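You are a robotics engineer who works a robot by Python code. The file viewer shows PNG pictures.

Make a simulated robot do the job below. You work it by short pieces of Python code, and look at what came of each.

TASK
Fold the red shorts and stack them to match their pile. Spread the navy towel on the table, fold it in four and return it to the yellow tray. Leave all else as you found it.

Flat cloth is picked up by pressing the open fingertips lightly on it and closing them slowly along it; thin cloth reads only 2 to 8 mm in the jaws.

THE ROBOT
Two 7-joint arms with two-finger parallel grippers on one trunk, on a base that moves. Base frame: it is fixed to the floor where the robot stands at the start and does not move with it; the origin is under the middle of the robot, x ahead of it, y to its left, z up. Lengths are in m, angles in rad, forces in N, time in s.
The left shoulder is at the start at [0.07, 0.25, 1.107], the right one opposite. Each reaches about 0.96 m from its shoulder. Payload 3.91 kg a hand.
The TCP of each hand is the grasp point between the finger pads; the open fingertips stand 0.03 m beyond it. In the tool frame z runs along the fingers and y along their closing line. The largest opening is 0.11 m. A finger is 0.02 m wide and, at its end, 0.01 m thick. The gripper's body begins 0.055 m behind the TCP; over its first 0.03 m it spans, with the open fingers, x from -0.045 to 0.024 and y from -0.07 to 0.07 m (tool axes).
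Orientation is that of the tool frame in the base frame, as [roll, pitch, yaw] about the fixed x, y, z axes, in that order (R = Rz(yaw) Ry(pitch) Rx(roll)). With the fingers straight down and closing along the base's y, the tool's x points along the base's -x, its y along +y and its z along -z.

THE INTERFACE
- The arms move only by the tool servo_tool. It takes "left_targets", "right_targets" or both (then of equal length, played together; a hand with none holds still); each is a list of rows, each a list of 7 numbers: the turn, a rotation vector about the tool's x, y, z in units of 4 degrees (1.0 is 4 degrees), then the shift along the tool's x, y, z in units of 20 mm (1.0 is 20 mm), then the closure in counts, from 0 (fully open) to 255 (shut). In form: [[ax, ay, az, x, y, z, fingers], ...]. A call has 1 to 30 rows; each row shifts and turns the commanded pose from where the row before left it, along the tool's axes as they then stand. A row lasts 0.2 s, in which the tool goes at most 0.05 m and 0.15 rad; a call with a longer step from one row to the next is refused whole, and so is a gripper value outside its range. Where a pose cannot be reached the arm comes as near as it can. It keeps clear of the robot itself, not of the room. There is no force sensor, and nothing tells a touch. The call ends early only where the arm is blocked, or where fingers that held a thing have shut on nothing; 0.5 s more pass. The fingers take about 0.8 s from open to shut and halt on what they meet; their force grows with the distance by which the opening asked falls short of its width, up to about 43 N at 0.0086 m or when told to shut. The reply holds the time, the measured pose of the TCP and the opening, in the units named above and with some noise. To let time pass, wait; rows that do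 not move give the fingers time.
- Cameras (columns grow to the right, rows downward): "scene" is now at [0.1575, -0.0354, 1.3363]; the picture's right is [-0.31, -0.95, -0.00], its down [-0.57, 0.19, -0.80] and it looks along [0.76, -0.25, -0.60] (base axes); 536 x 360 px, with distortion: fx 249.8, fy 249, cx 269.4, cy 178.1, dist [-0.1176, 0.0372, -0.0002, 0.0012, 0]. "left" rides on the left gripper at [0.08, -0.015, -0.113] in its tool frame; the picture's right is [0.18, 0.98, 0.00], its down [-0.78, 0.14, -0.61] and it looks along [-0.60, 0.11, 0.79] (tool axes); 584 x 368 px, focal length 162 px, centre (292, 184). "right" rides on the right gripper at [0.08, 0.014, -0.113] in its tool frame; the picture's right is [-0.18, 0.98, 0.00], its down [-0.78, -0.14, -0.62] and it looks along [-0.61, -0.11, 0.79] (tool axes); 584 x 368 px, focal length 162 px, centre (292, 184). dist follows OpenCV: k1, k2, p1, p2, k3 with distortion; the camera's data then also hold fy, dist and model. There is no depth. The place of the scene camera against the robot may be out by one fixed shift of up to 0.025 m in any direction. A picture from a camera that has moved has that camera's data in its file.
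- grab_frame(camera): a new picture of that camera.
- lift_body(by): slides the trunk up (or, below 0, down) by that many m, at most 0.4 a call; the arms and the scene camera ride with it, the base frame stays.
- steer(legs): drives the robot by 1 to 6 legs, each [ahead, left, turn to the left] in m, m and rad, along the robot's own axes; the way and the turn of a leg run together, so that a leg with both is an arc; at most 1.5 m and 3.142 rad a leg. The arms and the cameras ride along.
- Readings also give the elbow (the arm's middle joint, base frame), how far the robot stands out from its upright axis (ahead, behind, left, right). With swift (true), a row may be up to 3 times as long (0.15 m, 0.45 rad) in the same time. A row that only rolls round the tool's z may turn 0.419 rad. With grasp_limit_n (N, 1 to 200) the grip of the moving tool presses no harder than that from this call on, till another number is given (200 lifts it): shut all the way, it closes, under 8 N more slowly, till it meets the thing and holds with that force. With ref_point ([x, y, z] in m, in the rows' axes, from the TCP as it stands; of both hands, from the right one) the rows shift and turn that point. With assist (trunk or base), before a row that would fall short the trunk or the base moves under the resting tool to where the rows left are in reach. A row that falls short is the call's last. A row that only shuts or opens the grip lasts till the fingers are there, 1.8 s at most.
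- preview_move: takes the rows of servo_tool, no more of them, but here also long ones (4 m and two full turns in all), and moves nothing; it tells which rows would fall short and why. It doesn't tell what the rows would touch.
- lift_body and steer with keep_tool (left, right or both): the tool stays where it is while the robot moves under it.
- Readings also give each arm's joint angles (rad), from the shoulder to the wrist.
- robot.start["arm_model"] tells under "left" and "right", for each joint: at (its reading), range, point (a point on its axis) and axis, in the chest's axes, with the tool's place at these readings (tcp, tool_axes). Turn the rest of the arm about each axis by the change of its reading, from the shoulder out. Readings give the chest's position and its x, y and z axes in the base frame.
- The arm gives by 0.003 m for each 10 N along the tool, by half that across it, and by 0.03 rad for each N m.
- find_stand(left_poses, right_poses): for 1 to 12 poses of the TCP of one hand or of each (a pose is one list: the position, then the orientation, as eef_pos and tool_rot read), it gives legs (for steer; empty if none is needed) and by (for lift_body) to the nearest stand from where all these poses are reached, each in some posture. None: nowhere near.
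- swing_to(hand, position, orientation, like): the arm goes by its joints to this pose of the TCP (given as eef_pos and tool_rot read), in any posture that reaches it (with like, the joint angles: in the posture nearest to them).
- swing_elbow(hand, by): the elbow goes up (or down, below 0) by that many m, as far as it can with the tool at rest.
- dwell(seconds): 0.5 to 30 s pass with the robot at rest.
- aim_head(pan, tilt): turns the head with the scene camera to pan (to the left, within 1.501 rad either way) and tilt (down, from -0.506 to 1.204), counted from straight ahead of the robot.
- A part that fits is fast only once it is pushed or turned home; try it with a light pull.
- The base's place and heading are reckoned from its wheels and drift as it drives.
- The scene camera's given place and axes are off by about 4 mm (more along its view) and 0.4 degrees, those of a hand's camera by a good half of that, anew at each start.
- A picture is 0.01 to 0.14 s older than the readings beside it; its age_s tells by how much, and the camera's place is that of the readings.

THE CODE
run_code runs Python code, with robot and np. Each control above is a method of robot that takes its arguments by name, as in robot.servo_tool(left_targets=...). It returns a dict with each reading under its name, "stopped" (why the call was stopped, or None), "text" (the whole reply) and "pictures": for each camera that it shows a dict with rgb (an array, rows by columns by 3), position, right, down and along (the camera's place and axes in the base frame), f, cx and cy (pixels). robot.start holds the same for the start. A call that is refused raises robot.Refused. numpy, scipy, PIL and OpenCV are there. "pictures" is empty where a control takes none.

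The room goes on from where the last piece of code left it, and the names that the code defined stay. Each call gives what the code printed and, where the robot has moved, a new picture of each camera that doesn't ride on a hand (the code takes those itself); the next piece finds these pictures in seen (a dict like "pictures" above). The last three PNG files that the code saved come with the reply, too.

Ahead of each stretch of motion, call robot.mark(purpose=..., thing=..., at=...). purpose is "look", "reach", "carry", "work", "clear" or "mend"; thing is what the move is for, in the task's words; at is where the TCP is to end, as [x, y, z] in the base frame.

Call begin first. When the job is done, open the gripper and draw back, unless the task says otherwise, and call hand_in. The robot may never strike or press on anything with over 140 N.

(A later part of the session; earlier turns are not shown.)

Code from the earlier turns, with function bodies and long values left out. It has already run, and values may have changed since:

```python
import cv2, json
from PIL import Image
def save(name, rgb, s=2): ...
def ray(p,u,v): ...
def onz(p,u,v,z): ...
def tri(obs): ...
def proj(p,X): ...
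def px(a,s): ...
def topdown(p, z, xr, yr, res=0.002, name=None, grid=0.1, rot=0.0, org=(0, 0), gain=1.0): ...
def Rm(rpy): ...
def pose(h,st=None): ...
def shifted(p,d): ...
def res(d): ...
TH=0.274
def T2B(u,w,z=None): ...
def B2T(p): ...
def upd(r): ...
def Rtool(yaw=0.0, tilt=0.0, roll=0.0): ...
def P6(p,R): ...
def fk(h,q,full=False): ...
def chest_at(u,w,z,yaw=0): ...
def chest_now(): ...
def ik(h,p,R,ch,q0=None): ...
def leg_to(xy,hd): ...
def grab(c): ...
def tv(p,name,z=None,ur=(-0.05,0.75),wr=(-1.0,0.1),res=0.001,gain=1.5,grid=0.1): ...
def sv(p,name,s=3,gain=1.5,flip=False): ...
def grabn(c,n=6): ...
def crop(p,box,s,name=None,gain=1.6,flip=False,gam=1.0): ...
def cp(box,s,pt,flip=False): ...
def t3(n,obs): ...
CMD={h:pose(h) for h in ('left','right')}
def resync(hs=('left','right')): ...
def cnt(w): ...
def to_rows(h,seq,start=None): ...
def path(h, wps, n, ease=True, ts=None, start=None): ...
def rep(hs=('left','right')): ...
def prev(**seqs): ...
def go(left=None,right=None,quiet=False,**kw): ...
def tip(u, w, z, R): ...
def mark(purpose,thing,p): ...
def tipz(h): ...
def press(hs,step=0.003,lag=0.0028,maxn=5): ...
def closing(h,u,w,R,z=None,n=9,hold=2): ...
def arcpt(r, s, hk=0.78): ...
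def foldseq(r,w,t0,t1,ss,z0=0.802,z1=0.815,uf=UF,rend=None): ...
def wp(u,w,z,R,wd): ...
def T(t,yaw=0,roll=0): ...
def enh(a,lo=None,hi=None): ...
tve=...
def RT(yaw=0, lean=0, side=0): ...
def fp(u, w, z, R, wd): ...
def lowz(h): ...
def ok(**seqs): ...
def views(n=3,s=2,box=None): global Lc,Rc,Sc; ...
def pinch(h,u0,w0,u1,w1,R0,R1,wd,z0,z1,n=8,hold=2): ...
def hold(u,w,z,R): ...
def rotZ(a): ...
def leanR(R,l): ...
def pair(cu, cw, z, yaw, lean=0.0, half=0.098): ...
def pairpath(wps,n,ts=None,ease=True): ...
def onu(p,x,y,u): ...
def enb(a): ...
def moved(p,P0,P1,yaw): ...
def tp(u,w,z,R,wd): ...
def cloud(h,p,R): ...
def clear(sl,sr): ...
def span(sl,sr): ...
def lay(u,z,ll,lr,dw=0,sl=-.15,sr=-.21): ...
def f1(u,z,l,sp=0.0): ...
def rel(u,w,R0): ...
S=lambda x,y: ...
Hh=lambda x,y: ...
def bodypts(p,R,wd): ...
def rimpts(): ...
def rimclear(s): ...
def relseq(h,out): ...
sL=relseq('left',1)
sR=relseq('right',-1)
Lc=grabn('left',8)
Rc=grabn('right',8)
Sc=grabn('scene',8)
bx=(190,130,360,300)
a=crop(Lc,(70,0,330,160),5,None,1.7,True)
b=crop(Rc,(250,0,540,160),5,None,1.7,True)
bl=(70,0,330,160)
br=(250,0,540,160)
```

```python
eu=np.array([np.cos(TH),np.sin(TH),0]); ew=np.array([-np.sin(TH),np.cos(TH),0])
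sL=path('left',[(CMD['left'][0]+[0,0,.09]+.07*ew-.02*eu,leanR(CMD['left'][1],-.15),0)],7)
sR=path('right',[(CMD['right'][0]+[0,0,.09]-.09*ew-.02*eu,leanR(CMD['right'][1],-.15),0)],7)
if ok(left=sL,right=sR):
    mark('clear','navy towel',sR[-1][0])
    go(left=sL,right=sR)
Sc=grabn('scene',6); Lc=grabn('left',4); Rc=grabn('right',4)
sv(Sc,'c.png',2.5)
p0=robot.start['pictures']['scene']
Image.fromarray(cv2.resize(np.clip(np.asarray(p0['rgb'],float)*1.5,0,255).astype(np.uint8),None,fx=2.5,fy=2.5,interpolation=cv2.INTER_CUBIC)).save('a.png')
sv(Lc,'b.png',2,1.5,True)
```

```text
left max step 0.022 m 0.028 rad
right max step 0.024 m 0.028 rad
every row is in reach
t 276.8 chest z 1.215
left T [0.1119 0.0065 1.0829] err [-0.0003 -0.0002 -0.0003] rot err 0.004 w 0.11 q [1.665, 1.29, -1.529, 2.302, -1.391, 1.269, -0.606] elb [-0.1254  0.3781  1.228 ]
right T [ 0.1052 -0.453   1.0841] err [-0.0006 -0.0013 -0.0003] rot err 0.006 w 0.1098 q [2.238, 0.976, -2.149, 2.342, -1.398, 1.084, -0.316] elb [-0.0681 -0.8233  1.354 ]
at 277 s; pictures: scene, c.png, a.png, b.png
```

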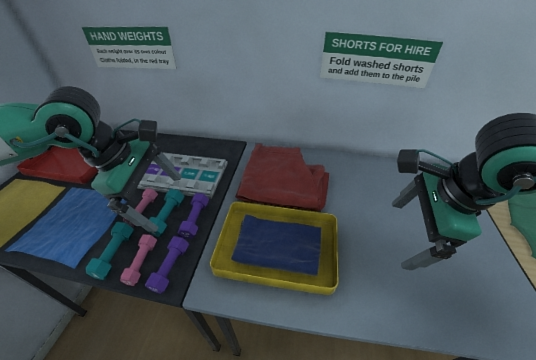

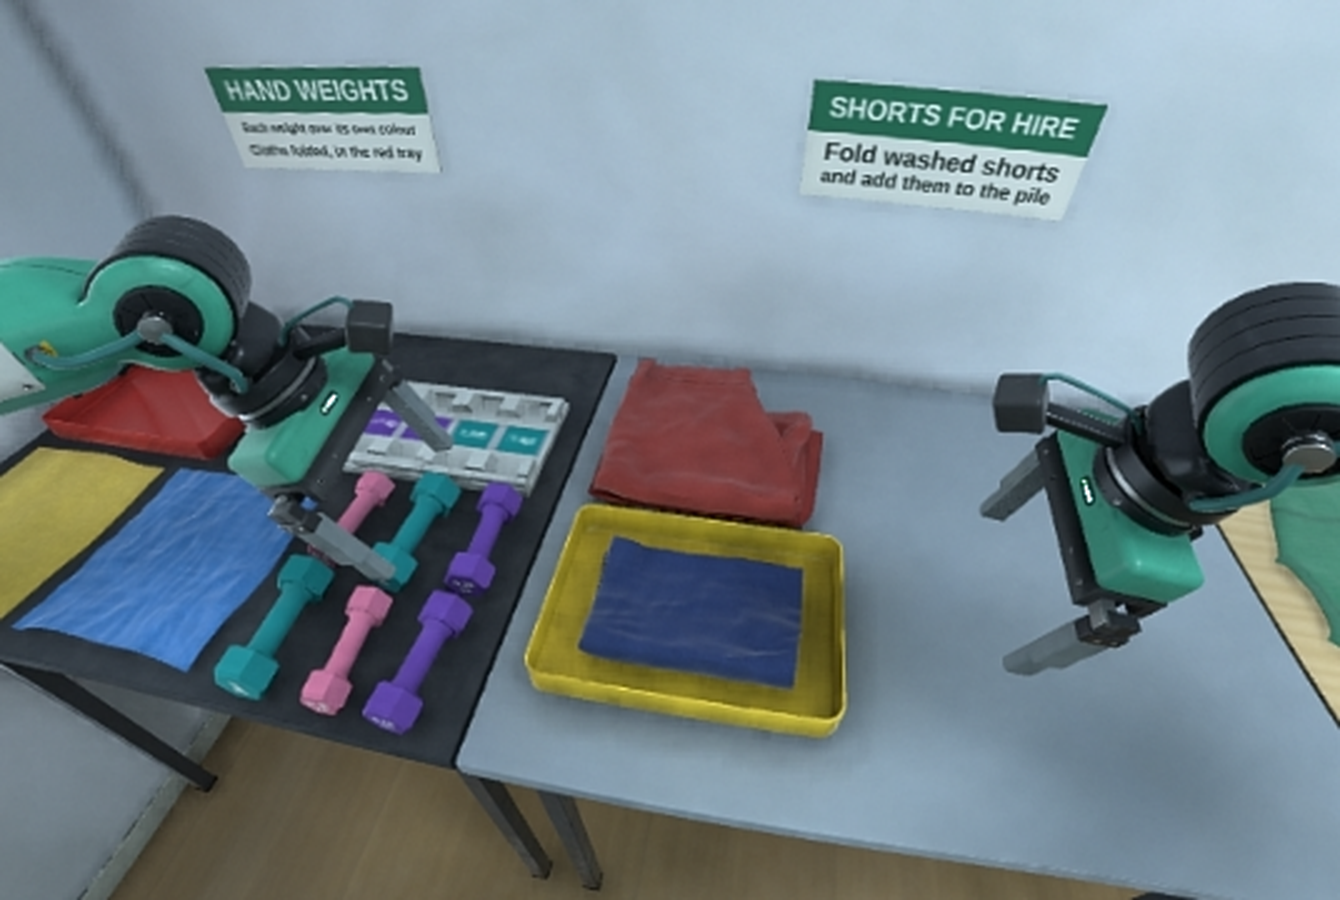

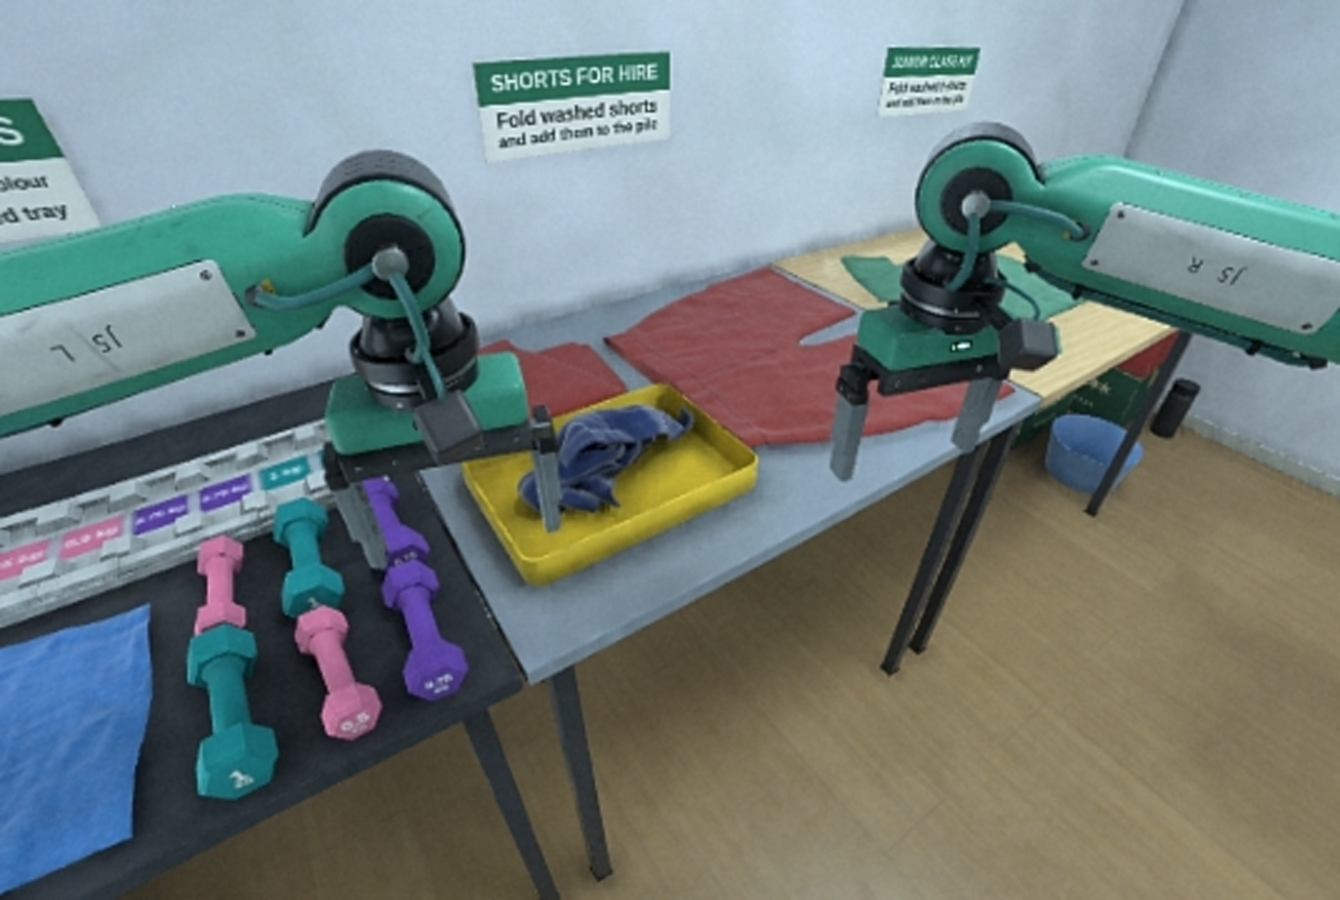

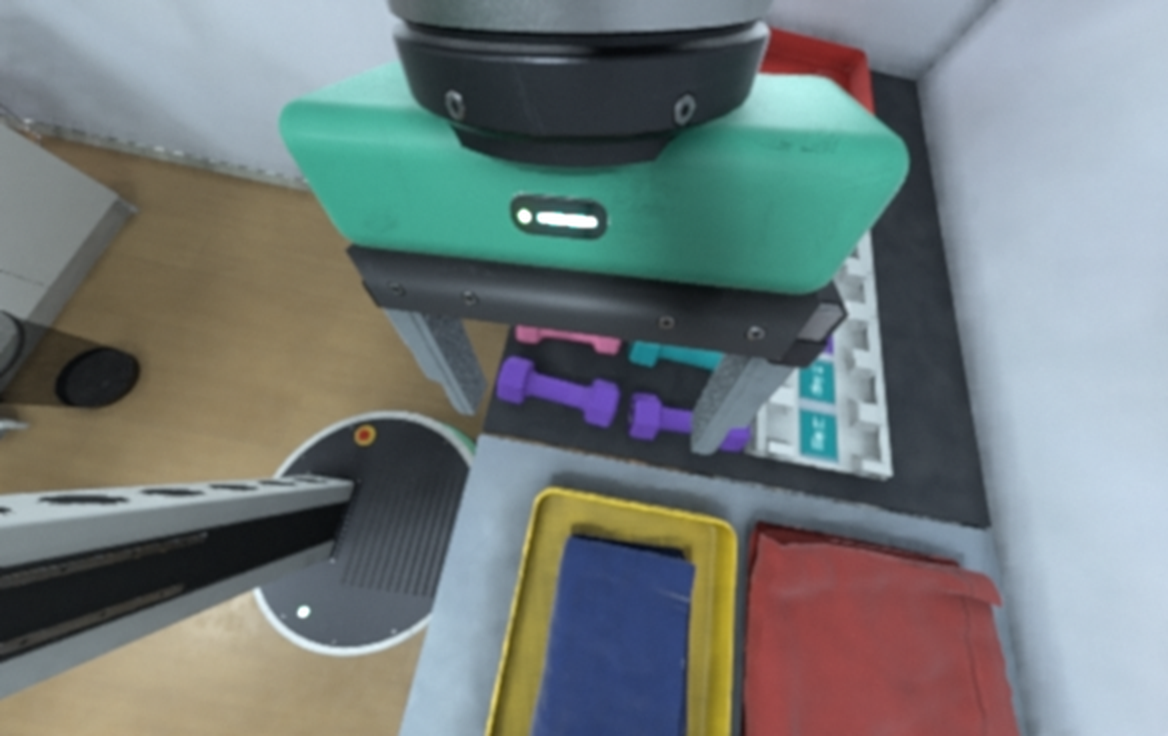

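Request:
hand_in()

```text
Handed in.
```

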